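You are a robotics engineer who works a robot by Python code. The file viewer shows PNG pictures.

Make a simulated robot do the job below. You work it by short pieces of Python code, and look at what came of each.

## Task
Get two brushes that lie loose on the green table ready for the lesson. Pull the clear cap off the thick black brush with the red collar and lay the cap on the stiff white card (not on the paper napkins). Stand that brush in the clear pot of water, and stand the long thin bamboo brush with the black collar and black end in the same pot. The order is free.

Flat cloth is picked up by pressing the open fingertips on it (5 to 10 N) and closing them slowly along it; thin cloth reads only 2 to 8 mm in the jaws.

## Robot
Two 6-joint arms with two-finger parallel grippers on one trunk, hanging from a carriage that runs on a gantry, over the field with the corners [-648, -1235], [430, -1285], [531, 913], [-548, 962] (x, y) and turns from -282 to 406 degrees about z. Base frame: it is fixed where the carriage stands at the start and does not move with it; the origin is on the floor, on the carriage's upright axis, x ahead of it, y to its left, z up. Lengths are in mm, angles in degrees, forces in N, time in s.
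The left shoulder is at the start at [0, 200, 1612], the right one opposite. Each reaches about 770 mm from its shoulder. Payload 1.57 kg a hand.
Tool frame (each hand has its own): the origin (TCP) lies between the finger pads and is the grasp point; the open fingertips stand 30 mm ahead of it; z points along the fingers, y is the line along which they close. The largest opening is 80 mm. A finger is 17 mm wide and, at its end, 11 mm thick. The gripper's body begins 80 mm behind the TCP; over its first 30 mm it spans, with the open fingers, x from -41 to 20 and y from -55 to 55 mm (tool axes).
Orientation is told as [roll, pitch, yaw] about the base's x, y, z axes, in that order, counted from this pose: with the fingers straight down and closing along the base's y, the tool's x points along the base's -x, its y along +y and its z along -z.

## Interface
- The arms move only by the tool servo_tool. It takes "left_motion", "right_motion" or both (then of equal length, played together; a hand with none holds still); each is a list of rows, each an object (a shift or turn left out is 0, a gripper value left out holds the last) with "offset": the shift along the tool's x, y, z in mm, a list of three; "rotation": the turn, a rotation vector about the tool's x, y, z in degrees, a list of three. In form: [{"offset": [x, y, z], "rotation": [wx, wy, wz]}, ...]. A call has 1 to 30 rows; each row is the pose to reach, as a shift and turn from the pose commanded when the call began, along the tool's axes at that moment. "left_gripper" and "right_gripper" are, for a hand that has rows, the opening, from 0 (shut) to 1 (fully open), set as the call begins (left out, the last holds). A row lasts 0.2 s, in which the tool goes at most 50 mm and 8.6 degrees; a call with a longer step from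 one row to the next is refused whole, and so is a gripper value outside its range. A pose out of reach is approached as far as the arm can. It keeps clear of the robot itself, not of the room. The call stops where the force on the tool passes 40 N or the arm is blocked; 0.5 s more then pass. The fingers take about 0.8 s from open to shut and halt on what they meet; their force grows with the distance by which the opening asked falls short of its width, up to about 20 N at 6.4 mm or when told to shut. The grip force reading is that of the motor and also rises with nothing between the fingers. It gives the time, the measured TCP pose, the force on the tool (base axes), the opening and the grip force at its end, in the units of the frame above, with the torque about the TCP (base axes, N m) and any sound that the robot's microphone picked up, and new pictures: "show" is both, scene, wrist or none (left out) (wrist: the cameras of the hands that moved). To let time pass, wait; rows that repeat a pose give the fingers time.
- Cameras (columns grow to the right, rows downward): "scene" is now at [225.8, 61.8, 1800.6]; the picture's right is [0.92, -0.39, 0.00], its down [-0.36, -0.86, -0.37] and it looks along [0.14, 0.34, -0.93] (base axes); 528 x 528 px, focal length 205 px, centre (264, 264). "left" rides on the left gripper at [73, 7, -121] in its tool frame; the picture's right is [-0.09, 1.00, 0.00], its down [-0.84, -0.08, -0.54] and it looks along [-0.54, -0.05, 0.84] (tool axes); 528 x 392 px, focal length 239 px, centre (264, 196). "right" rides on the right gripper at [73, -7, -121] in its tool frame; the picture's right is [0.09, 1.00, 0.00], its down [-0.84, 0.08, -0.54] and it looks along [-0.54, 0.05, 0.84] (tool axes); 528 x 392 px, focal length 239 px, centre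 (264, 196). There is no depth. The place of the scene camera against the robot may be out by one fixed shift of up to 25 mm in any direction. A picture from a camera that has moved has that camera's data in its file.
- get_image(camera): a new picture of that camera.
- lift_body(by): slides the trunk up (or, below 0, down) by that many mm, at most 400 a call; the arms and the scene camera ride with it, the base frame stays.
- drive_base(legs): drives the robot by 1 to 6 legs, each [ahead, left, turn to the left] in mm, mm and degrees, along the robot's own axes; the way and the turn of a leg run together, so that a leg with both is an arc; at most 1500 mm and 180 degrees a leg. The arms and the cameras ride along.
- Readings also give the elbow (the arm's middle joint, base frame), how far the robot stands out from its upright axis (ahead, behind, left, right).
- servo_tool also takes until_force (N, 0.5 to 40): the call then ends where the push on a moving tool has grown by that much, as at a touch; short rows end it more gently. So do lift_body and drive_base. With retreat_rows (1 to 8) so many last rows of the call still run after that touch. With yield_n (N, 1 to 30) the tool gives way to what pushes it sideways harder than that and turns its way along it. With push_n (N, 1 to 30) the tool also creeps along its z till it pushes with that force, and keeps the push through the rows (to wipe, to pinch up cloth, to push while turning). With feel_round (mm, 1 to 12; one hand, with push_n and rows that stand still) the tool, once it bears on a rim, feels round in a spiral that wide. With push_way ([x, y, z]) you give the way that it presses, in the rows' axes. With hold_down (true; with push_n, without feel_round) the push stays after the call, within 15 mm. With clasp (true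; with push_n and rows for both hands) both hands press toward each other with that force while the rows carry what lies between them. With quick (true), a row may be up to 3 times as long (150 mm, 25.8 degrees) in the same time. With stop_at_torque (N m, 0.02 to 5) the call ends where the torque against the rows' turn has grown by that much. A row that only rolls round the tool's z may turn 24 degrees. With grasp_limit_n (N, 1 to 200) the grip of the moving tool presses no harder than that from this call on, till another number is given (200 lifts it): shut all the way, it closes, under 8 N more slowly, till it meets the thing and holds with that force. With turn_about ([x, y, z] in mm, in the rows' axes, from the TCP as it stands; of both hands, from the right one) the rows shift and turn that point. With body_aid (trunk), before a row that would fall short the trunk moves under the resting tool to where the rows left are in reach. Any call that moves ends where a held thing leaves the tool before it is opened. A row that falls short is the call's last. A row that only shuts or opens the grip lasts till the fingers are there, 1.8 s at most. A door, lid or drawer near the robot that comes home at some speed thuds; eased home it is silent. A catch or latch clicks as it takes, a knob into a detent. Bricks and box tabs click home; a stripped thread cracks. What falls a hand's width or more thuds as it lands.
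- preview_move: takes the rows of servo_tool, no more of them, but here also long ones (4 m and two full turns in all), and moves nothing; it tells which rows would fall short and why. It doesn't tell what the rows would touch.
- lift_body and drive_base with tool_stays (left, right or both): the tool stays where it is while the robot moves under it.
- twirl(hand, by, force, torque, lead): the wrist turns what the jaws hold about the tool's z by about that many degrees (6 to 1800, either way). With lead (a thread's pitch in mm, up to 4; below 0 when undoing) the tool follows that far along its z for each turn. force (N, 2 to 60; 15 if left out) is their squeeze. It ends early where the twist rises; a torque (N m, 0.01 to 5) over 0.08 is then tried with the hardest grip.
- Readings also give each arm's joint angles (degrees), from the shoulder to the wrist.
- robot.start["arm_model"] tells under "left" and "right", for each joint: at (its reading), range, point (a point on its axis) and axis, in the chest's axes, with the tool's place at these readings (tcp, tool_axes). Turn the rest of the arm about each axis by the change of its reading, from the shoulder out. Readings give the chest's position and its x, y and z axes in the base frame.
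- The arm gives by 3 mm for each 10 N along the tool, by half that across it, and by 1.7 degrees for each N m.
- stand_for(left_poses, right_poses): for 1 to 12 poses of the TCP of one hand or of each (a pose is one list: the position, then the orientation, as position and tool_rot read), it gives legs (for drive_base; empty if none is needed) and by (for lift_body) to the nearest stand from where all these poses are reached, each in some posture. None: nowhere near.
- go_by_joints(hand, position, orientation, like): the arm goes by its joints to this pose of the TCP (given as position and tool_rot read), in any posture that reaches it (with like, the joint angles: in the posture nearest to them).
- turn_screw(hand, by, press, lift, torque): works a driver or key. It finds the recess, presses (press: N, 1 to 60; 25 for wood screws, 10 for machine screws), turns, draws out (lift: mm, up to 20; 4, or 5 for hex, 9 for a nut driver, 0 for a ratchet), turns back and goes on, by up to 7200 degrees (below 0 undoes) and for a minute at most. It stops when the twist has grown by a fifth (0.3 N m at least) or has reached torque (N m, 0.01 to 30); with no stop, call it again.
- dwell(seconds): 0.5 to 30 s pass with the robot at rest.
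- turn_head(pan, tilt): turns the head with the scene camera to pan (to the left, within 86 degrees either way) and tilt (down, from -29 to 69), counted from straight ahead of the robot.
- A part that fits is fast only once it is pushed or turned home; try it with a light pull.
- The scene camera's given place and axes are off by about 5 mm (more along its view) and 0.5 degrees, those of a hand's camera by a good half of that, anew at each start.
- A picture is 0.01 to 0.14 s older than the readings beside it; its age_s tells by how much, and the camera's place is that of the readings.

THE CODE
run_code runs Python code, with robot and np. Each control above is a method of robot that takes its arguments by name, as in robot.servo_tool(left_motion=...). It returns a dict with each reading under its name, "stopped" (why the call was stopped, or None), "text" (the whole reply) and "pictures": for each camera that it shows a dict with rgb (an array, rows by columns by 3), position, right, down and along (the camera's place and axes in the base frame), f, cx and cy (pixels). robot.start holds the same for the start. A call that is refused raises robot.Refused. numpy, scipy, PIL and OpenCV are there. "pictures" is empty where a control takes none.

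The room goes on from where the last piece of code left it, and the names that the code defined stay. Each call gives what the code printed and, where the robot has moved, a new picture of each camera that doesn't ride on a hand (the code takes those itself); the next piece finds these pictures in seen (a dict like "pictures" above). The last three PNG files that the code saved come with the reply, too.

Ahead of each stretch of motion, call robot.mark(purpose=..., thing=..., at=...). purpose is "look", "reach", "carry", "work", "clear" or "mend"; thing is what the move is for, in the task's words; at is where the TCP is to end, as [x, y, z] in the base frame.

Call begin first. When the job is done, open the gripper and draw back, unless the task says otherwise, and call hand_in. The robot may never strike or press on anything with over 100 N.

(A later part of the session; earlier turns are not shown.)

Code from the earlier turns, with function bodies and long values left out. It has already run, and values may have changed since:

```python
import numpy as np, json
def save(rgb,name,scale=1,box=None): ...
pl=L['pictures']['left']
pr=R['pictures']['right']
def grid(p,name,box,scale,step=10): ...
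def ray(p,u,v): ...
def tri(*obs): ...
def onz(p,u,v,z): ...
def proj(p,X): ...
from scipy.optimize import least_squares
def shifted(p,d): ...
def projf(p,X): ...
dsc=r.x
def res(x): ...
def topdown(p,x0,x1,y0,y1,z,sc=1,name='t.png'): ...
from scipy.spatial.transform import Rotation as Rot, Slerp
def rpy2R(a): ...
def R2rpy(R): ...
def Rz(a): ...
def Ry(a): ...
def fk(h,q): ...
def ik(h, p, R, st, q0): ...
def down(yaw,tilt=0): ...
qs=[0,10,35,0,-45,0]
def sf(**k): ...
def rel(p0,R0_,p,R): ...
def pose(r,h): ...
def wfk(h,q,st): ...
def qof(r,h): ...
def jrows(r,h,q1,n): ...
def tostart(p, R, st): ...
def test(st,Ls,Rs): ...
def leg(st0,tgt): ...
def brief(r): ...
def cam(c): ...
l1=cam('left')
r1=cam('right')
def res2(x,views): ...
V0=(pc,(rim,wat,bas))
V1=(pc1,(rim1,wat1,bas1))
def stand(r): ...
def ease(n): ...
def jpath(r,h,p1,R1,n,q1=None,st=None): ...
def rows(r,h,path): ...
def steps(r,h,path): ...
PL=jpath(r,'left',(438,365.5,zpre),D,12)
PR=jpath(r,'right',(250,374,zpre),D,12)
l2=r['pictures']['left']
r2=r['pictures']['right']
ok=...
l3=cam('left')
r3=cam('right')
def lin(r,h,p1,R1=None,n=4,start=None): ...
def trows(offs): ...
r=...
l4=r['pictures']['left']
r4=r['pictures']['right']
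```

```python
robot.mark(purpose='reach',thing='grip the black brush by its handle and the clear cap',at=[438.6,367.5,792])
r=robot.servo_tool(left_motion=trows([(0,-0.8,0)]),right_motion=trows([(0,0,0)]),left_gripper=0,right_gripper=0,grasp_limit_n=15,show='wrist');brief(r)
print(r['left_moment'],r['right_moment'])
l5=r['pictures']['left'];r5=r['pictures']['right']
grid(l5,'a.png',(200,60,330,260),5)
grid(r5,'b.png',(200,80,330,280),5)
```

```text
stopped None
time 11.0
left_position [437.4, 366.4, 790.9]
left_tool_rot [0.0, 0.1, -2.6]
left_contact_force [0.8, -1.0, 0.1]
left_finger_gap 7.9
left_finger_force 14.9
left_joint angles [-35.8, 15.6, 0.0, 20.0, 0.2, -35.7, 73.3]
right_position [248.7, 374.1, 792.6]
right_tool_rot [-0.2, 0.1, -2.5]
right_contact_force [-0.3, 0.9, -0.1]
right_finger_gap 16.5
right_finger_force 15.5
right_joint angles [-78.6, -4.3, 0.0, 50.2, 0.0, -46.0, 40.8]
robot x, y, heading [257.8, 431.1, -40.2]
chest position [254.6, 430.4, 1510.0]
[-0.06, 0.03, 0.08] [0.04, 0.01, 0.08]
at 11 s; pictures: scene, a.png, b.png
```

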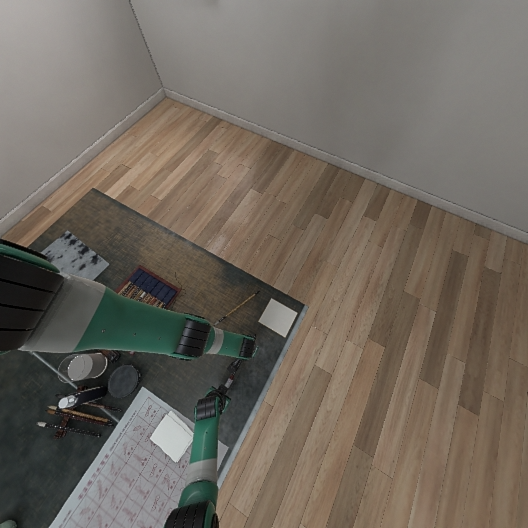

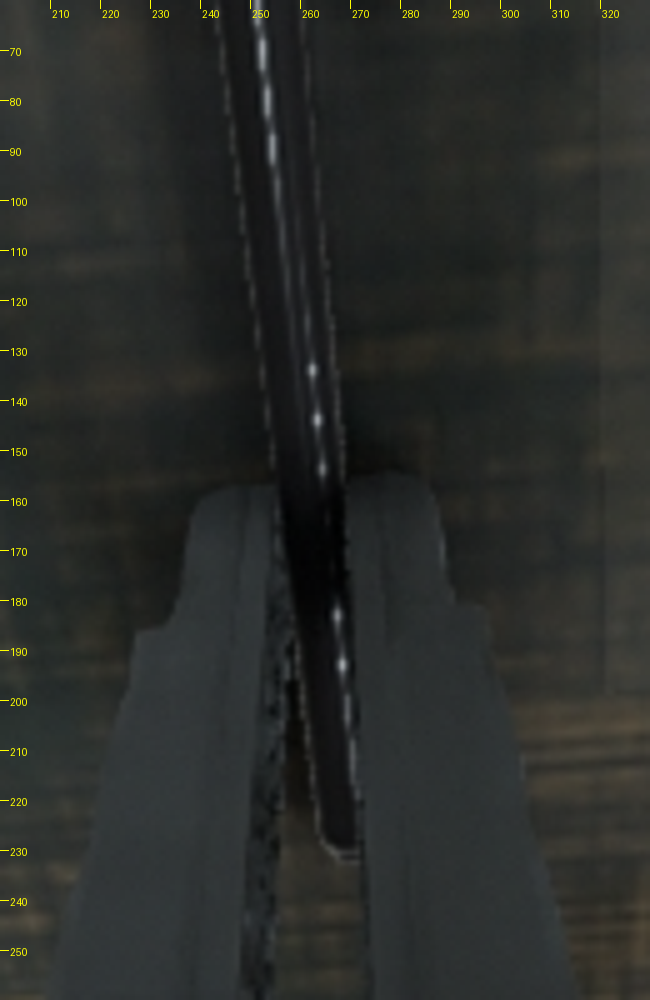

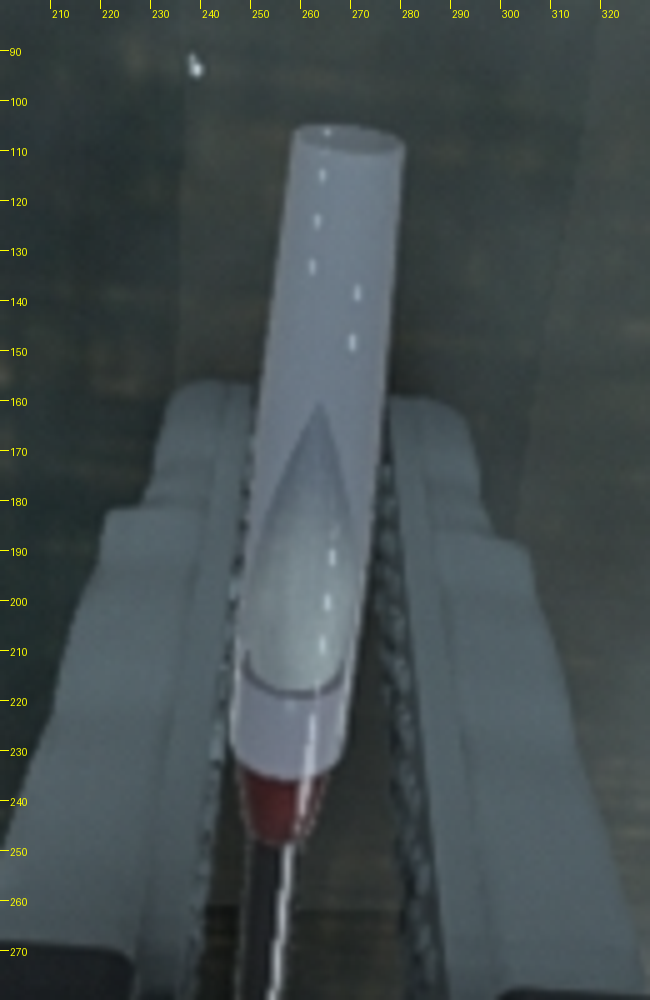

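```python
rg=r
fr=[0,0,0.02,0.06,0.12,0.2,0.32,0.48,0.66,0.84,1.0]
up=[6,12,14,14,14,14,14,14,14,14,14]
Lr=trows([(-48*f,0,-u+1.0*f) for f,u in zip(fr,up)]);Rr=trows([(40*f,0,-u-0.9*f) for f,u in zip(fr,up)])
t=robot.preview_move(left_motion=Lr,right_motion=Rr)['text'];print(t)
if 'every row' in t:
    robot.mark(purpose='work',thing='pull the clear cap off the thick black brush',at=[209,376,807])
    r=robot.servo_tool(left_motion=Lr,right_motion=Rr,show='wrist');print(r['text'])
    l6=r['pictures']['left'];r6=r['pictures']['right']
    save(l6['rgb'],'l.png',2);save(r6['rgb'],'r.png',2)
```

```text
every row is in reach
time: 13.8
left_position: [484.6, 364.6, 804.1]
left_tool_rot: [0.2, 0.2, -2.7]
left_contact_force: [0.4, 0.2, -0.1]
left_moment: [0.04, -0.01, -0.01]
left_finger_gap: 7.9
left_finger_force: 14.6
left_joint angles: [-25.0, 14.4, 0.0, 28.2, 0.1, -42.7, 62.4]
left_elbow: [429.1, 485.1, 1224.1]
right_position: [209.5, 376.7, 806.9]
right_tool_rot: [0.0, 0.2, -2.6]
right_contact_force: [0.0, 1.2, -0.2]
right_moment: [0.01, -0.04, -0.01]
right_finger_gap: 16.5
right_finger_force: 14.7
right_joint angles: [-89.8, -12.4, 0.0, 63.3, 0.0, -51.0, 52.2]
right_elbow: [106.8, 253.9, 1208.3]
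left joints allow a turn about the tool's z of: [230.0, -110.0]
right joints allow a turn about the tool's z of: [120.0, -220.0]
trunk travel left (down, up): [-509.0, 127.0]
robot x, y, heading: [257.8, 431.1, -40.2]
stands out: [270.0, 94.0, 283.0, 295.0]
chest position: [254.5, 430.4, 1510.0]
chest axes: [[0.764, -0.6453, 0.0], [0.6453, 0.764, 0.0], [0.0, 0.0, 1.0]]
head pan, tilt: [67.3, 68.4]
heard: pop
at 14 s; pictures: scene, l.png, r.png
```

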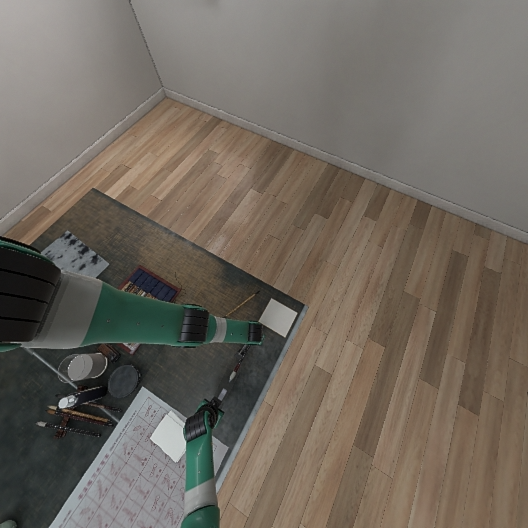

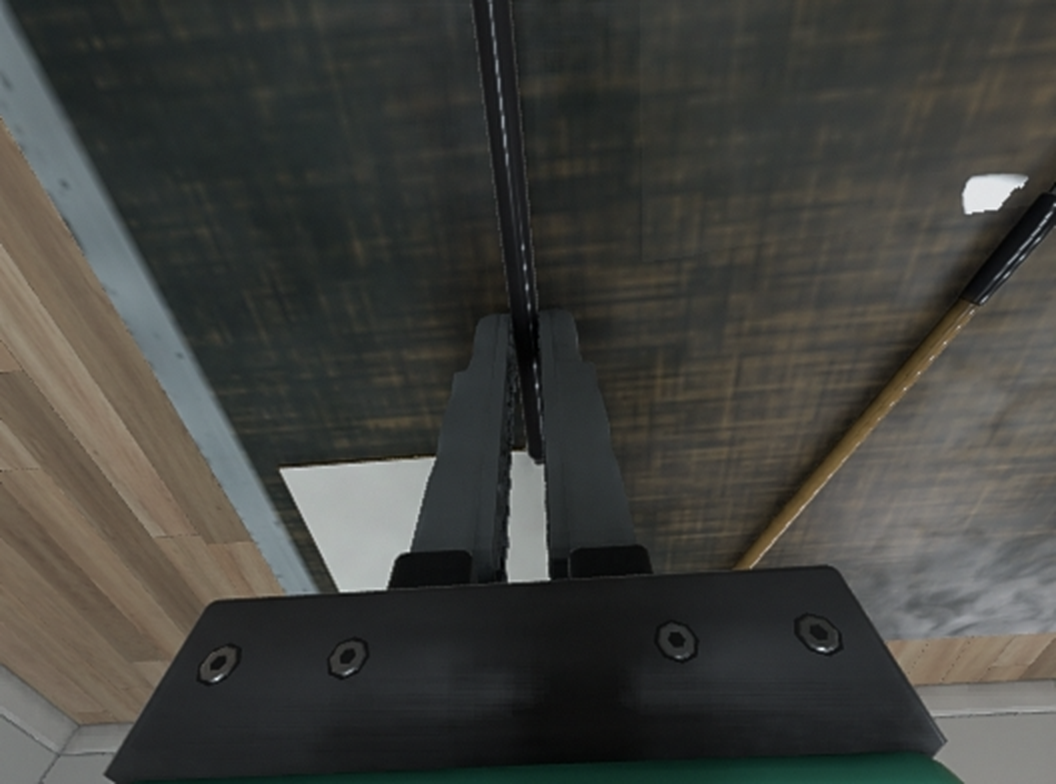

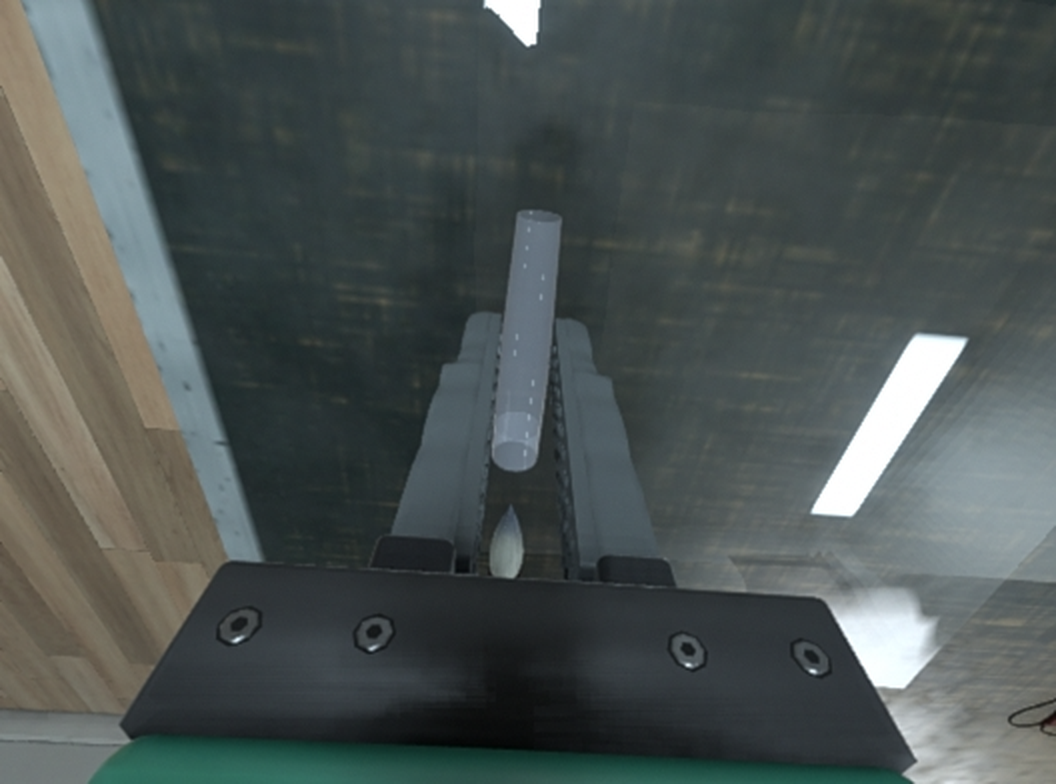

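```python
pL,RL=pose(r,'left')
TIP=np.array([198,0,21.]);END=np.array([-55,0,26.7])
print('tip pred',pL+RL@TIP,proj(r6,pL+RL@TIP),'seen (255.3,252)')
POT=np.array([86.7,892.8]);ZR=877
def potpose(az,lean,tipxyz,TIP=TIP,END=END):
    # handle leans toward az; hand on the upper side
    a=(TIP-END);a=a/np.linalg.norm(a);dl=np.degrees(np.arcsin(-a[2]))
    R=down(az,90-lean+dl);return np.array(tipxyz,float)-R@TIP,R
def u(az): return np.array([np.cos(np.radians(az)),np.sin(np.radians(az))])
st2=(335,514,35,1510)
print('card',*ik('right',(602,312,793),down(-65),st2,qs))
print('bamboo',*ik('right',(616.7,465.1,791),down(-24.8),st2,qs))
for az in (122,135,145,155):
  q0=np.array([60,5,100,0,-42,0.])
  for z in (920,880,840,800,770):
    p,R=potpose(az,24,[*(POT-14*u(az)),z]);q0,e=ik('left',p,R,st2,q0);print(az,z,p.round(),q0,e)
print(R@(TIP-END)/253)
```

```text
tip pred [286.75124092 374.00369578 783.79140486] [256.7 251.3] seen (255.3,252)
card [ 49.2  -4.1  50.1  -0.  -46.   50.8] 0.0
bamboo [  0.6   7.2  34.6  -0.  -41.8  59.2] 0.0
122 920 [  64.  929. 1111.] [ 86.6 -34.5 122.   -1.  -20.1   1.1] 0.0
122 880 [  64.  929. 1071.] [ 86.6 -32.5 111.2  -1.8 -11.3   1.9] 0.0
122 840 [  64.  929. 1031.] [ 86.6 -29.5  99.3  -7.9  -2.6   8. ] 0.0
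122 800 [ 64. 929. 991.] [ 86.6 -25.3  86.    3.1   6.7  -2.9] 0.0
122 770 [ 64. 929. 961.] [ 86.6 -21.3  74.3   1.4  14.3  -1.2] 0.0
135 920 [  56.  923. 1111.] [ 65.  -32.3 121.1 -55.1 -40.2  62.7] 0.0
135 880 [  56.  923. 1071.] [ 65.  -30.5 110.3 -65.  -35.7  75.3] 0.0
135 840 [  56.  923. 1031.] [ 65.  -27.6  98.5 -77.5 -32.8  90.3] 0.0
135 800 [ 56. 923. 991.] [ 65.  -23.5  85.1 -92.2 -31.9 107.7] 0.0
135 770 [ 56. 923. 961.] [  65.   -19.5   73.3 -104.3  -33.1  122. ] 0.0
145 920 [  51.  918. 1111.] [ 57.6 -29.  119.1 -61.8 -55.   73.1] 6.4
145 880 [  51.  918. 1071.] [ 54.6 -26.8 108.5 -68.  -55.   84.1] 0.0
145 840 [  51.  918. 1031.] [ 54.6 -24.1  96.7 -74.4 -52.   94.9] 0.0
145 800 [ 51. 918. 991.] [ 54.6 -20.2  83.2 -82.1 -50.1 107. ] 0.0
145 770 [ 51. 918. 961.] [ 54.6 -16.2  71.2 -88.8 -49.4 117.4] 0.0
155 920 [  48.  911. 1111.] [ 62.9 -27.5 116.8 -62.9 -55.   76.1] 35.7
155 880 [  48.  911. 1071.] [ 60.5 -25.  106.6 -67.9 -55.   85.8] 29.1
155 840 [  48.  911. 1031.] [ 58.3 -21.8  95.  -73.  -55.   95.9] 23.4
155 800 [ 48. 911. 991.] [ 56.5 -17.5  81.7 -78.3 -55.  107. ] 18.8
155 770 [ 48. 911. 961.] [ 55.4 -13.4  69.9 -82.9 -55.  116.3] 16.1
[ 0.36872213 -0.17193795 -0.91377728]
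at 14 s; pictures: none, as the robot has not moved
```

```python
st=stand(r)
qLc=np.array([15,-5,108,0,-45,25.]);qRc=np.array([-62,-15,90,0,-50,52.])
PL=jpath(r,'left',*wfk('left',qLc,st),12,q1=qLc);PR=jpath(r,'right',*wfk('right',qRc,st),12,q1=qRc)
print(steps(r,'left',PL),steps(r,'right',PR))
def segd(a,b,c,d):
    t=np.linspace(0,1,25)[:,None];A=a+(b-a)*t;B=c+(d-c)*t
    return np.linalg.norm(A[:,None]-B[None],axis=-1).min()
for (a,A),(b,B) in zip(PL,PR):
    tip=a+A@TIP
    print(a.round(),'tip',tip.round(),'| R',b.round(),'cap z',(b+B@[-53,0,22]).round()[2],(b+B@[42,0,22]).round()[2],'gap cap',segd(tip,a+A@END,b+B@[-53,0,22],b+B@[42,0,22]).round(),'hand',segd(tip,a+A@END,b,b+B@[0,0,-220]).round())
print(robot.preview_move(left_motion=rows(r,'left',PL),right_motion=rows(r,'right',PR))['text'])
```

```text
(np.float64(48.7), np.float64(6.4)) (np.float64(21.0), np.float64(3.9))
[500. 353. 810.] tip [303. 361. 785.] | R [217. 381. 811.] cap z 789.0 788.0 gap cap 37.0 hand 92.0
[522. 340. 820.] tip [326. 345. 787.] | R [228. 385. 816.] cap z 795.0 793.0 gap cap 57.0 hand 110.0
[550. 327. 835.] tip [355. 329. 792.] | R [241. 390. 823.] cap z 803.0 799.0 gap cap 82.0 hand 133.0
[582. 317. 856.] tip [391. 314. 799.] | R [257. 394. 831.] cap z 813.0 806.0 gap cap 108.0 hand 159.0
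[617. 312. 882.] tip [431. 303. 810.] | R [274. 396. 840.] cap z 824.0 814.0 gap cap 133.0 hand 185.0
[652. 313. 912.] tip [474. 298. 825.] | R [291. 397. 851.] cap z 836.0 824.0 gap cap 156.0 hand 210.0
[686. 320. 947.] tip [517. 298. 843.] | R [309. 396. 862.] cap z 849.0 834.0 gap cap 176.0 hand 231.0
[715. 333. 984.] tip [559. 305. 863.] | R [326. 394. 874.] cap z 863.0 845.0 gap cap 193.0 hand 250.0
[ 739.  349. 1020.] tip [596. 315. 886.] | R [341. 390. 885.] cap z 876.0 856.0 gap cap 210.0 hand 266.0
[ 757.  367. 1055.] tip [628. 329. 907.] | R [355. 386. 896.] cap z 887.0 866.0 gap cap 224.0 hand 279.0
[ 769.  384. 1084.] tip [653. 343. 927.] | R [366. 381. 905.] cap z 898.0 874.0 gap cap 237.0 hand 290.0
[ 776.  398. 1106.] tip [671. 355. 943.] | R [374. 377. 912.] cap z 906.0 881.0 gap cap 248.0 hand 299.0
every row is in reach
at 14 s; pictures: scene
```

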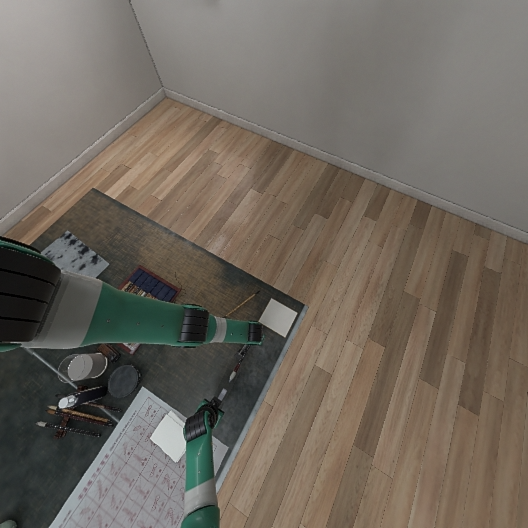

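```python
qLc=np.array([25,-14,114,0,-46,42.]);qRc=np.array([-58,-12,84,0,-50,52.])
PL=jpath(r,'left',*wfk('left',qLc,st),13,q1=qLc);PR=jpath(r,'right',*wfk('right',qRc,st),13,q1=qRc)
print(steps(r,'left',PL),steps(r,'right',PR))
zmin=min((a+A@TIP)[2] for a,A in PL);gap=min(segd(a+A@TIP,a+A@END,b+B@[-53,0,22],b+B@[42,0,22]) for (a,A),(b,B) in zip(PL,PR))
t=robot.preview_move(left_motion=rows(r,'left',PL),right_motion=rows(r,'right',PR))['text'];print(zmin,gap,t,PL[-1][0]+PL[-1][1]@TIP)
assert 'every row' in t and zmin>780 and gap>25
robot.mark(purpose='carry',thing='clear cap to the white card (right hand), black brush toward the pot (left hand)',at=[602,312,794])
r=robot.servo_tool(left_motion=rows(r,'left',PL),right_motion=rows(r,'right',PR));brief(r)
assert r['stopped'] is None
r=robot.drive_base(legs=[leg(stand(r),(335,514,35))]);brief(r)
s2=r['pictures']['scene'];l7=cam('left');r7=cam('right')
save(l7['rgb'],'l.png',2);save(r7['rgb'],'r.png',2);save(s2['rgb'],'s.png',2)
```

```text
(np.float64(44.1), np.float64(6.1)) (np.float64(19.2), np.float64(3.7))
783.915194686205 35.23227256522836 every row is in reach [646.68756377 374.1017072  952.31587925]
stopped None
time 17.0
left_position [747.6, 486.9, 1085.4]
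left_tool_rot [-42.5, -37.0, 41.7]
left_contact_force [0.1, 0.6, -0.8]
left_finger_gap 7.9
left_finger_force 15.2
left_joint angles [25.5, -14.4, 0.0, 114.6, 0.4, -46.3, 41.6]
right_position [378.6, 357.9, 897.0]
right_tool_rot [17.9, -13.7, -36.2]
right_contact_force [0.2, 0.2, 0.5]
right_finger_gap 16.5
right_finger_force 15.2
right_joint angles [-58.1, -12.9, 0.0, 85.5, -0.2, -50.2, 52.0]
robot x, y, heading [257.8, 431.1, -40.2]
chest position [254.5, 430.4, 1510.0]
stopped None
time 20.6
left_position [408.6, 1002.9, 1083.7]
left_tool_rot [-42.7, -36.9, 116.8]
left_contact_force [-0.3, -0.2, 0.1]
left_finger_gap 7.9
left_finger_force 14.9
left_joint angles [25.5, -14.5, 0.0, 114.6, 0.6, -46.1, 41.4]
right_position [435.5, 613.1, 896.0]
right_tool_rot [17.8, -13.7, 38.8]
right_contact_force [0.3, 0.1, 0.3]
right_finger_gap 16.5
right_finger_force 15.1
right_joint angles [-58.1, -12.9, 0.0, 85.5, -0.2, -50.2, 52.1]
robot x, y, heading [333.1, 512.5, 34.8]
chest position [333.8, 514.2, 1509.8]
at 21 s; pictures: scene, l.png, r.png, s.png
```

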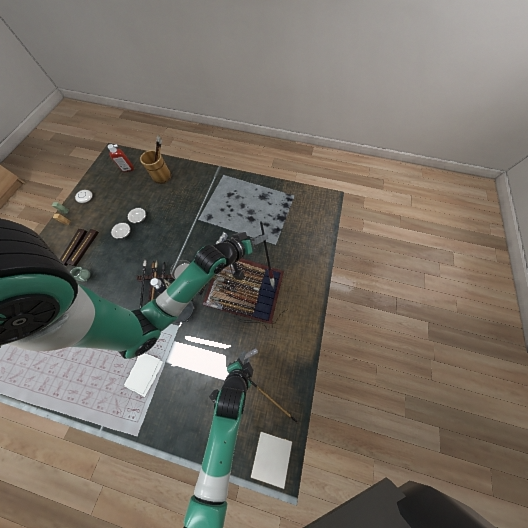

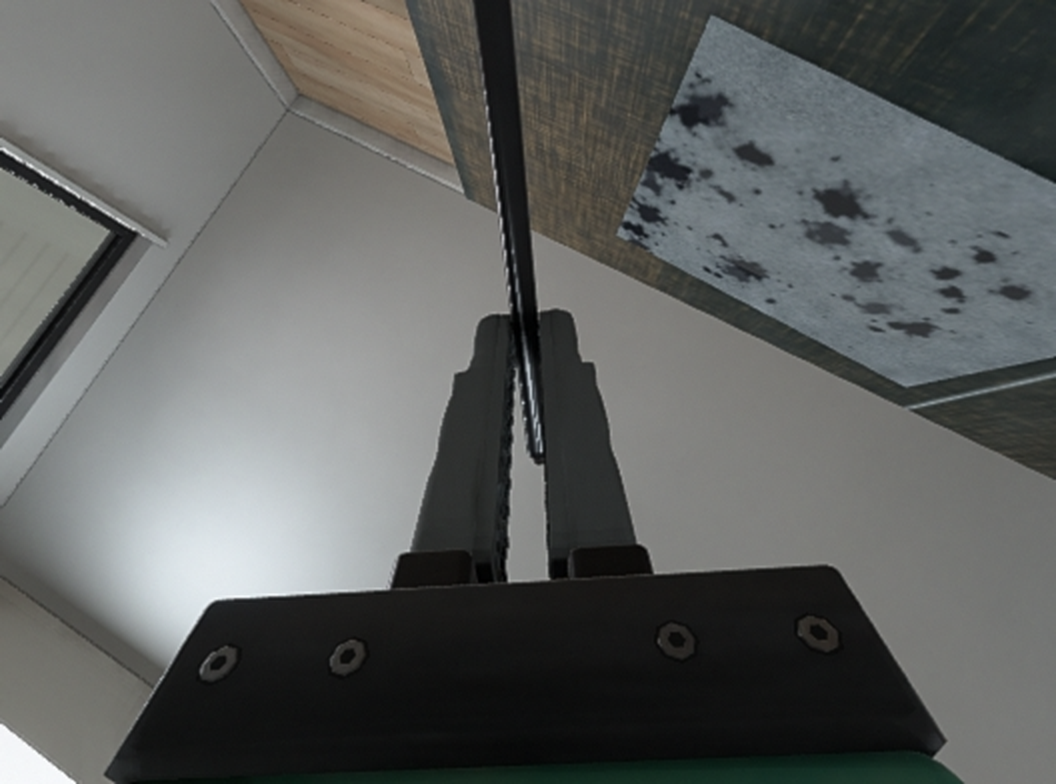

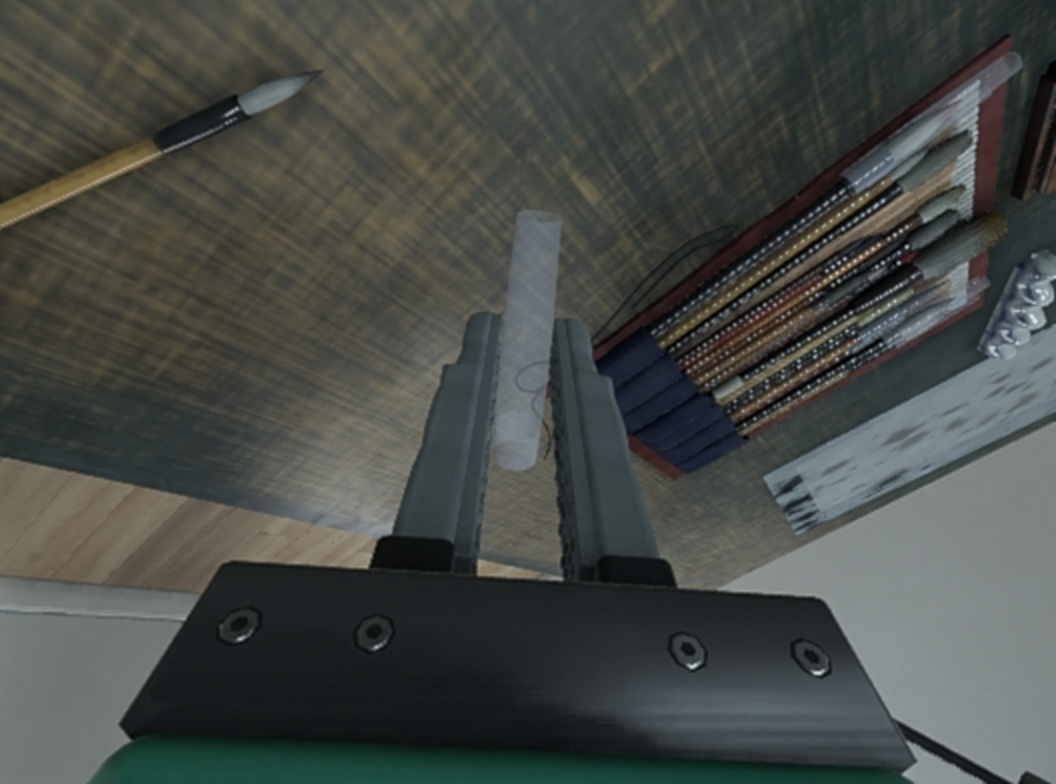

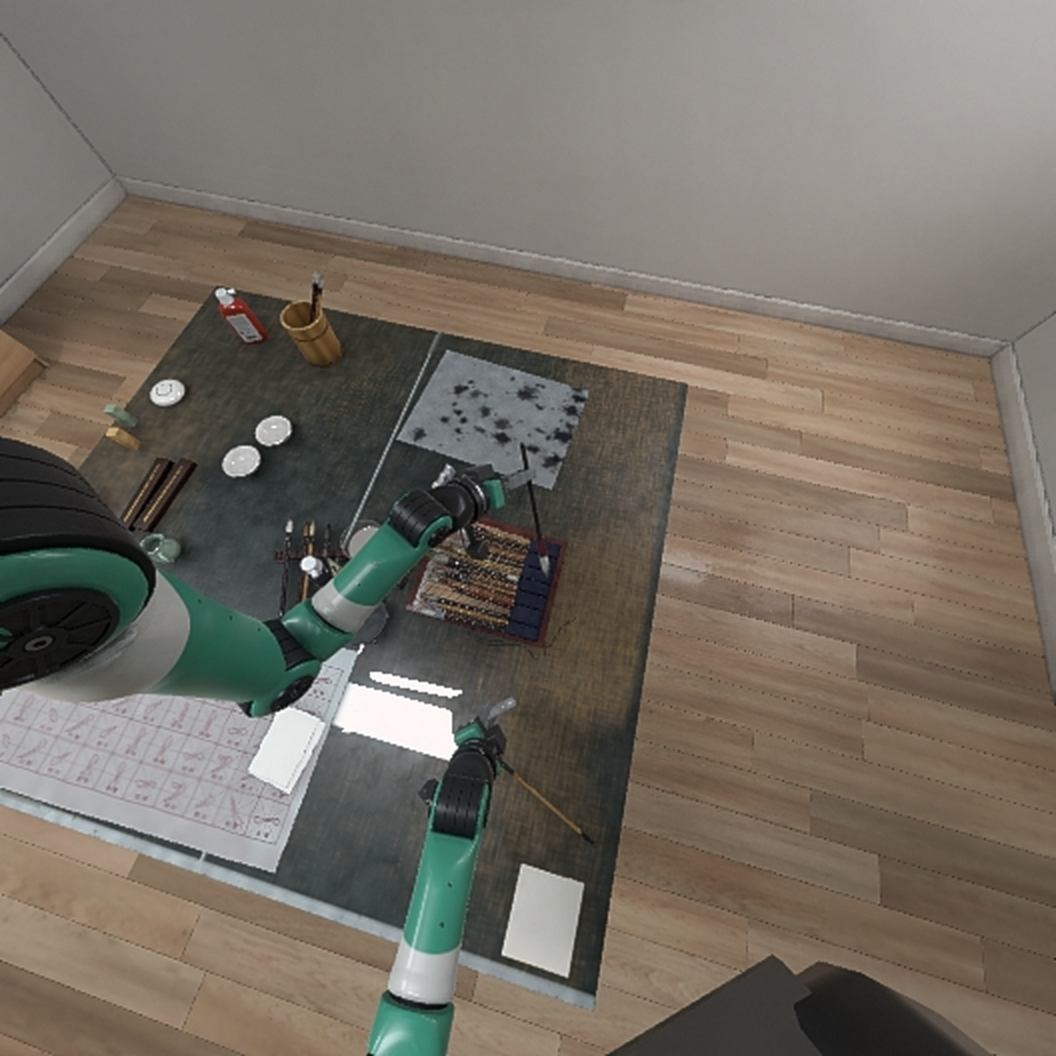

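```python
st=stand(r);print(st)
AZ=135;LEAN=24
pp,Rp=potpose(AZ,LEAN,[*(POT-12*u(AZ)),915])
qp,e=ik('left',pp,Rp,st,[65,-32,121,-55,-40,63]);print(qp,e)
qc,e=ik('right',(602,315,809),down(-65),st,qs);print(qc,e)
PL=jpath(r,'left',pp,Rp,14,q1=qp);PR=jpath(r,'right',(602,315,809),down(-65),14,q1=qc)
print(steps(r,'left',PL),steps(r,'right',PR))
for (a,A),(b,B) in zip(PL,PR): print((a+A@TIP).round(),(a+A@[73,7,-121]).round(),b.round())
t=robot.preview_move(left_motion=rows(r,'left',PL),right_motion=rows(r,'right',PR))['text'];print(t)
```

```text
(333.8, 514.2, 34.80567556315223, 1509.8)
[ 65.6 -32.  119.7 -55.8 -39.3  63.6] 0.0
[ 47.7  -7.5  59.5  -0.  -52.   52.1] 0.0
(np.float64(34.8), np.float64(5.9)) (np.float64(38.5), np.float64(9.6))
[473. 886. 947.] [ 369.  870. 1104.] [456. 609. 891.]
[451. 898. 940.] [ 354.  873. 1101.] [483. 602. 885.]
[425. 910. 933.] [ 337.  877. 1097.] [512. 590. 878.]
[394. 921. 925.] [ 317.  879. 1093.] [542. 572. 870.]
[360. 930. 919.] [ 296.  879. 1089.] [570. 548. 862.]
[323. 936. 913.] [ 274.  878. 1086.] [595. 520. 854.]
[286. 938. 909.] [ 252.  874. 1084.] [613. 488. 846.]
[249. 936. 907.] [ 230.  868. 1083.] [625. 454. 838.]
[213. 931. 906.] [ 211.  861. 1082.] [631. 421. 831.]
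[181. 923. 906.] [ 193.  853. 1082.] [630. 391. 825.]
[152. 913. 908.] [ 178.  844. 1082.] [625. 364. 820.]
[128. 903. 910.] [ 165.  835. 1083.] [618. 343. 815.]
[109. 893. 913.] [ 156.  827. 1084.] [609. 326. 812.]
[ 95. 884. 915.] [ 149.  821. 1085.] [602. 315. 809.]
every row is in reach
at 21 s; pictures: scene
```

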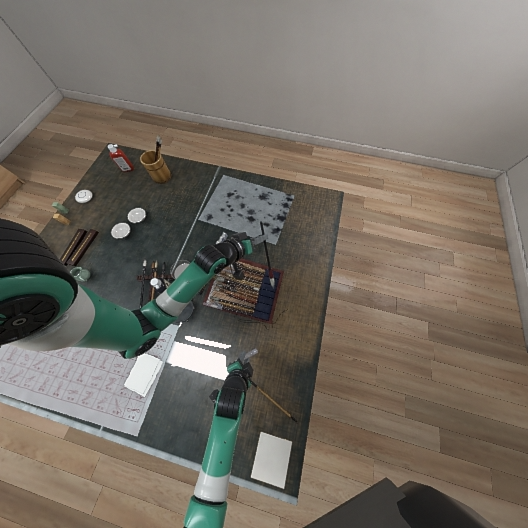

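```python
YC=-55
qc,e=ik('right',(601,315,809),down(YC),st,qs)
PL=jpath(r,'left',pp,Rp,15,q1=qp);PR=jpath(r,'right',(601,315,809),down(YC),15,q1=qc)
print(steps(r,'left',PL),steps(r,'right',PR))
t=robot.preview_move(left_motion=rows(r,'left',PL),right_motion=rows(r,'right',PR))['text'];assert 'every row' in t
robot.mark(purpose='carry',thing='clear cap to the white card (right hand), black brush over the pot of water (left hand)',at=[601,315,794])
r=robot.servo_tool(left_motion=rows(r,'left',PL),right_motion=rows(r,'right',PR),show='both');brief(r)
s3=r['pictures']['scene'];l8=r['pictures']['left'];r8=r['pictures']['right']
save(l8['rgb'],'l.png',2);save(r8['rgb'],'r.png',2);grid(s3,'s.png',(130,210,250,330),9)
pL,RL=pose(r,'left');print('tip',pL+RL@TIP)
```

```text
(np.float64(32.5), np.float64(5.5)) (np.float64(35.8), np.float64(8.2))
stopped None
time 24.3
left_position [55.7, 923.8, 1106.5]
left_tool_rot [0.1, -67.1, 134.9]
left_contact_force [0.0, -0.5, -0.4]
left_finger_gap 7.9
left_finger_force 14.8
left_joint angles [65.8, -31.9, 0.0, 119.9, -55.2, -39.3, 62.8]
right_position [599.8, 314.1, 811.5]
right_tool_rot [-0.1, -0.1, -55.2]
right_contact_force [-0.4, -0.4, 1.1]
right_finger_gap 16.5
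right_finger_force 15.1
right_joint angles [47.7, -8.7, 0.0, 61.4, -0.2, -52.7, 42.3]
robot x, y, heading [333.1, 512.5, 34.8]
chest position [333.7, 514.3, 1509.8]
tip [ 96.40401214 882.90173118 915.93369919]
at 24 s; pictures: scene, l.png, r.png, s.png
```

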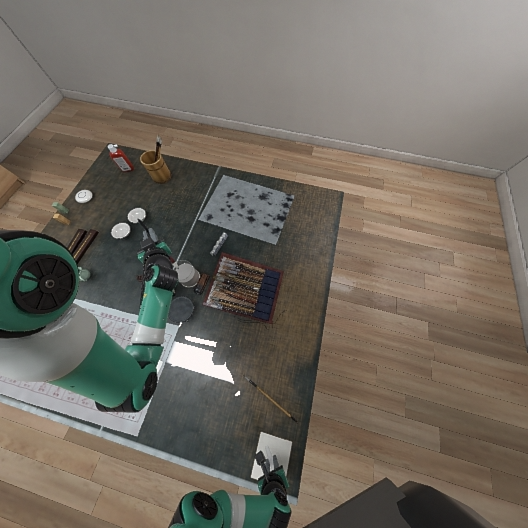

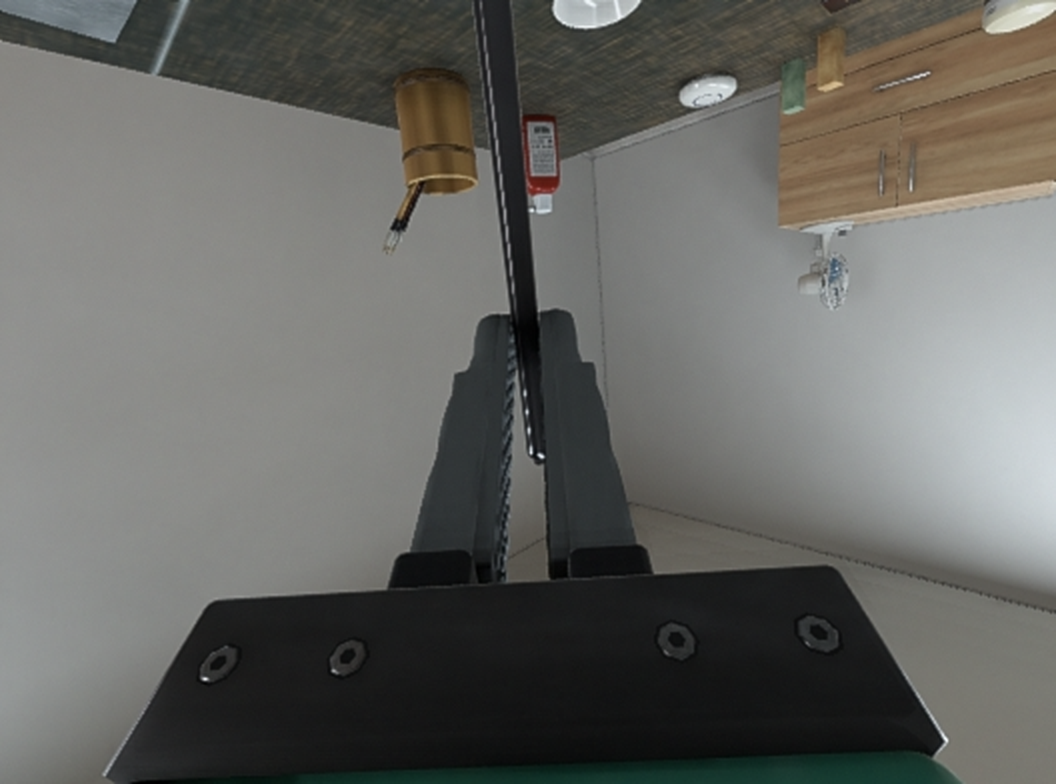

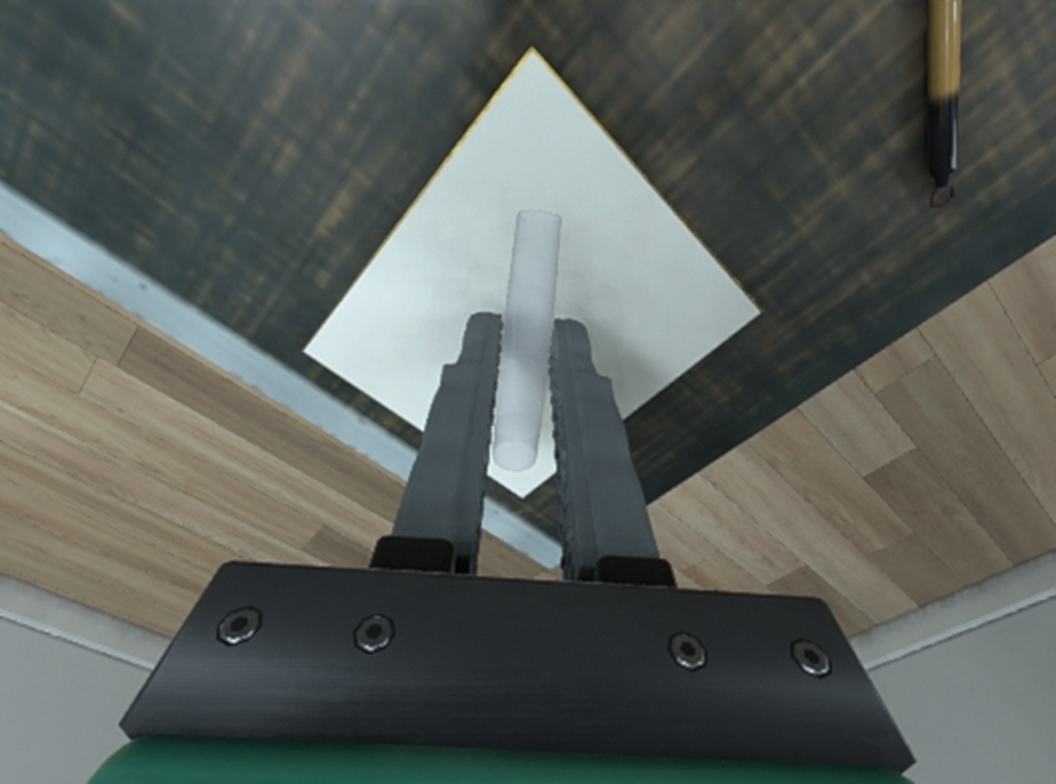

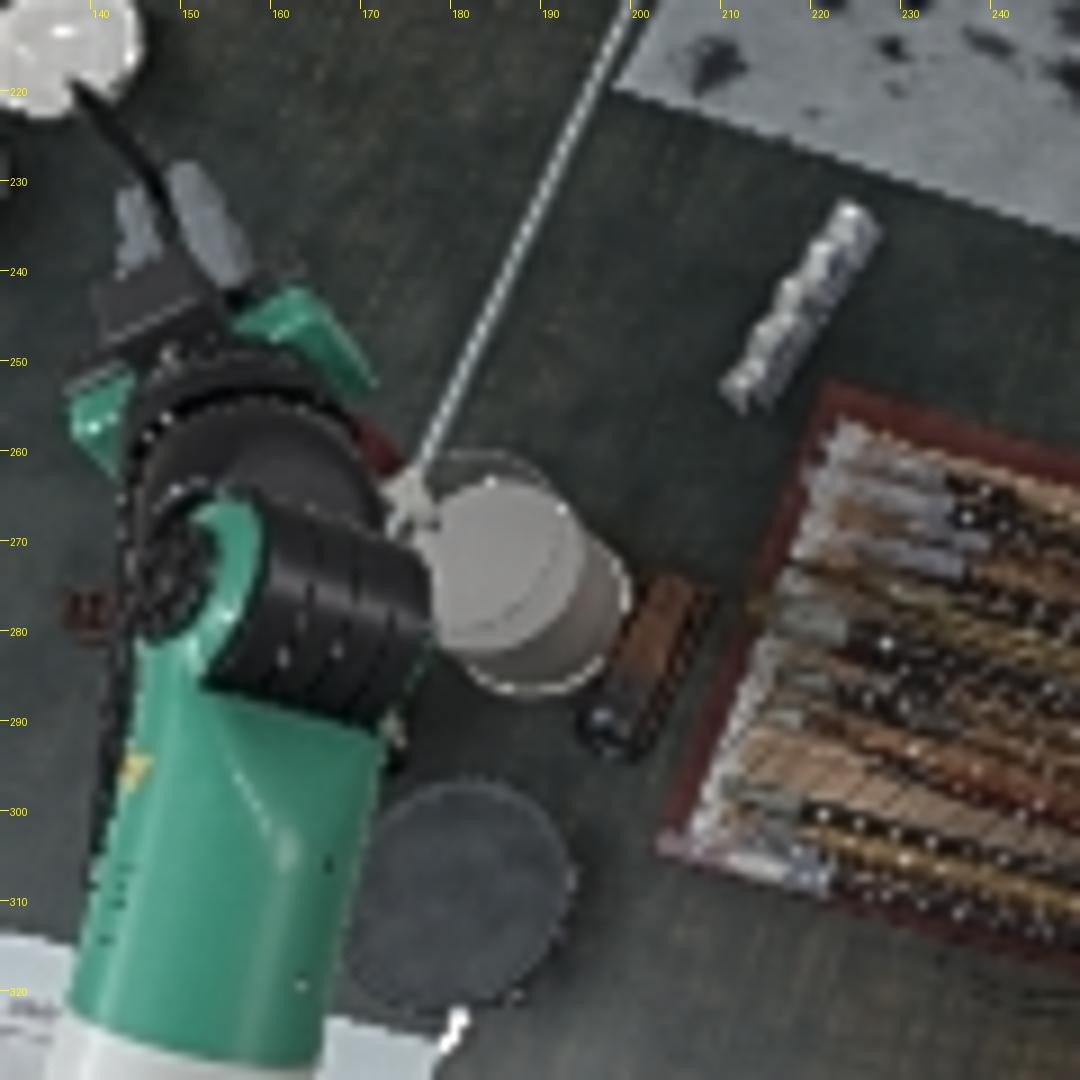

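```python
robot.mark(purpose='carry',thing='lay the clear cap on the stiff white card',at=[600,314,793])
r=robot.servo_tool(right_motion=trows([(0,0,5),(0,0,10),(0,0,14),(0,0,16.5),(0,0,18.5),(0,0,20)]),until_force=2,show='wrist');brief(r)
r9=r['pictures']['right'];save(r9['rgb'],'r.png',2)
# pot check in this view
pts3=[((547.5,379,762.5),(522/2,864/2)),((666,374,762.5),(584/2,883/2)),((660,241,762.5),(569/2,977/2)),((541,245,762.5),(501/2,945/2)),((672.7,439.2,765),(593/2,842/2))]
rr=least_squares(lambda d:np.concatenate([projf(shifted(s2,d),X)-uv for X,uv in pts3]+[(d-dsc)/10]),np.zeros(3));print(rr.x,rr.fun.round(1))
d3=rr.x
rim3=[(179,260.3),(183,260),(187,261),(190.5,264),(192.5,269),(191.3,273.3),(188,277.3),(184,279.5)]
wat3=[(180,264.7),(184.5,263.5),(189,264),(192.5,266.7),(194.8,272),(193.5,277),(190,280.5),(185,282.3),(180,281.8)]
bas3=[(196,270),(199.5,276),(198.5,281),(195,285),(190,286.7),(186,286.5),(182.5,284.5)]
for d in (d3,dsc,(d3+dsc)/2):
    V3=(shifted(s3,d),(rim3,wat3,bas3))
    q=least_squares(res2,[85,890,46,881,843,47],args=([V3],));print(q.x.round(1),np.std(q.fun), 'end',proj(V3[0],pL+RL@END),'collar',proj(V3[0],pL+RL@[136,0,22.5]),'tip',proj(V3[0],pL+RL@TIP))
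q=least_squares(res2,[85,890,46,881,843,47],args=([V0,V1,V3],));print(q.x.round(1),np.std(q.fun))
```

```text
stopped stopped in row 6 (right hand): the force on the tool changed by as much as was asked; the commanded pose now lies on the row's line, as far along as the tool got
time 26.1
left_position [55.8, 924.0, 1106.5]
left_tool_rot [0.0, -67.3, 135.1]
left_contact_force [-0.2, 0.0, -0.3]
left_finger_gap 7.9
left_finger_force 14.6
left_joint angles [65.7, -31.8, 0.0, 120.0, -55.2, -39.5, 62.9]
right_position [601.7, 314.7, 793.3]
right_tool_rot [0.1, -0.1, -55.0]
right_contact_force [0.2, 0.1, 0.3]
right_finger_gap 16.5
right_finger_force 14.6
right_joint angles [47.7, -4.6, 0.0, 50.9, -0.1, -46.2, 42.3]
robot x, y, heading [333.2, 512.5, 34.8]
chest position [333.8, 514.3, 1509.7]
[ 11.31661546 -21.05710015   8.16298882] [-0.  -1.2  0.  -0.8 -0.4 -1.4  0.4  3.7  0.1 -0.5  0.4  0.1  0.9]
[ 83.3 893.   46.4 872.8 834.5  47.2] 1.059540346057072 end [138.8 219. ] collar [171.3 259. ] tip [179.6 269.2]
[ 82.9 890.1  46.  871.8 833.8  46.8] 1.0534638031809593 end [138.6 217.4] collar [171.5 258.2] tip [179.8 268.5]
[ 83.1 891.6  46.2 872.3 834.2  47. ] 1.0564953518594102 end [138.7 218.2] collar [171.4 258.6] tip [179.7 268.9]
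[ 87.  890.8  44.3 879.2 842.1  46.8] 1.4467551348656789
at 26 s; pictures: scene, r.png
```

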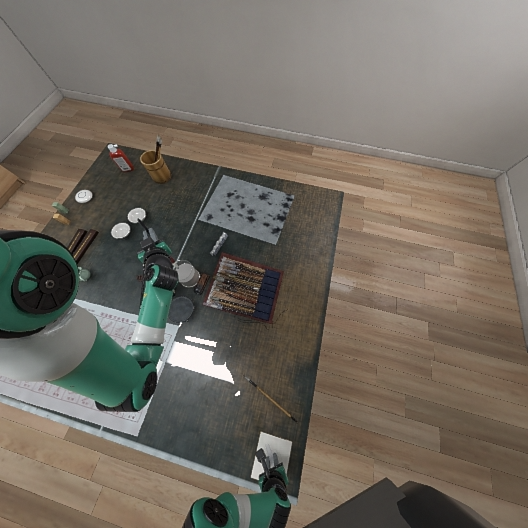

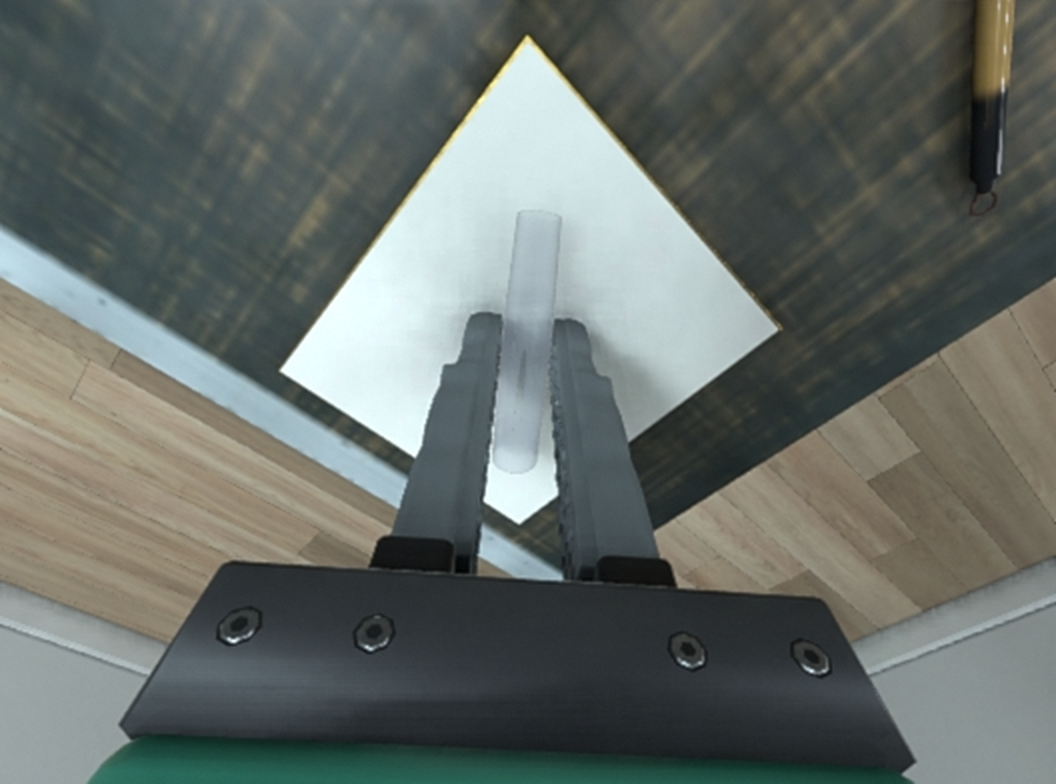

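```python
robot.mark(purpose='clear',thing='let go of the clear cap on the card',at=[601.7,314.7,793.3])
r=robot.servo_tool(right_motion=trows([(0,0,0)]),right_gripper=0.38,show='wrist');brief(r)
r10=r['pictures']['right'];save(r10['rgb'],'r.png',2)
print('end',onz(r8,471,92,765.5),onz(r9,491.7,95.7,765.5),tri((r8,471,92),(r9,491.7,95.7),(r1,411.3,149.5),(l1,205,136)))
print('joint',onz(r8,472,49,765.5),onz(r9,494.5,48.5,765.5),tri((r8,472,49),(r9,494.5,48.5),(r1,413.5,133.3)))
print('tip',onz(r7,160.5,35.5,766),'collar',onz(r7,79,72.5,766),tri((r7,79,72.5),(pr,490,249),(l3,454,199.5),(l2,598/1.5,228/1.5)), onz(r7,0,107.5,766))
```

```text
stopped None
time 26.9
left_position [55.7, 924.1, 1106.5]
left_tool_rot [0.0, -67.3, 135.1]
left_contact_force [-1.3, -0.1, 0.0]
left_finger_gap 7.9
left_finger_force 15.1
left_joint angles [65.7, -31.8, 0.0, 119.9, -55.2, -39.5, 63.0]
right_position [601.6, 314.8, 793.3]
right_tool_rot [0.1, -0.1, -55.0]
right_contact_force [-0.2, 0.2, -0.5]
right_finger_gap 30.3
right_finger_force 0.1
right_joint angles [47.7, -4.6, 0.0, 50.8, -0.1, -46.2, 42.3]
robot x, y, heading [333.1, 512.5, 34.8]
chest position [333.7, 514.3, 1509.8]
end [671.7 436.3 765.5] [672.6 436.8 765.5] (array([673.2, 438. , 764.7]), [1.3, 0.8, 2.1, 0.5])
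joint [648.4 447.6 765.5] [649.4 447.8 765.5] (array([654.4, 452. , 757.4]), [1.2, 0.1, 1.1])
tip [436.9 549.  766. ] collar [499.  519.8 766. ] (array([500.4, 520.1, 765. ]), [0.8, 1.4, 0.9, 1.7]) [560.3 490.5 766. ]
at 27 s; pictures: scene, r.png
```

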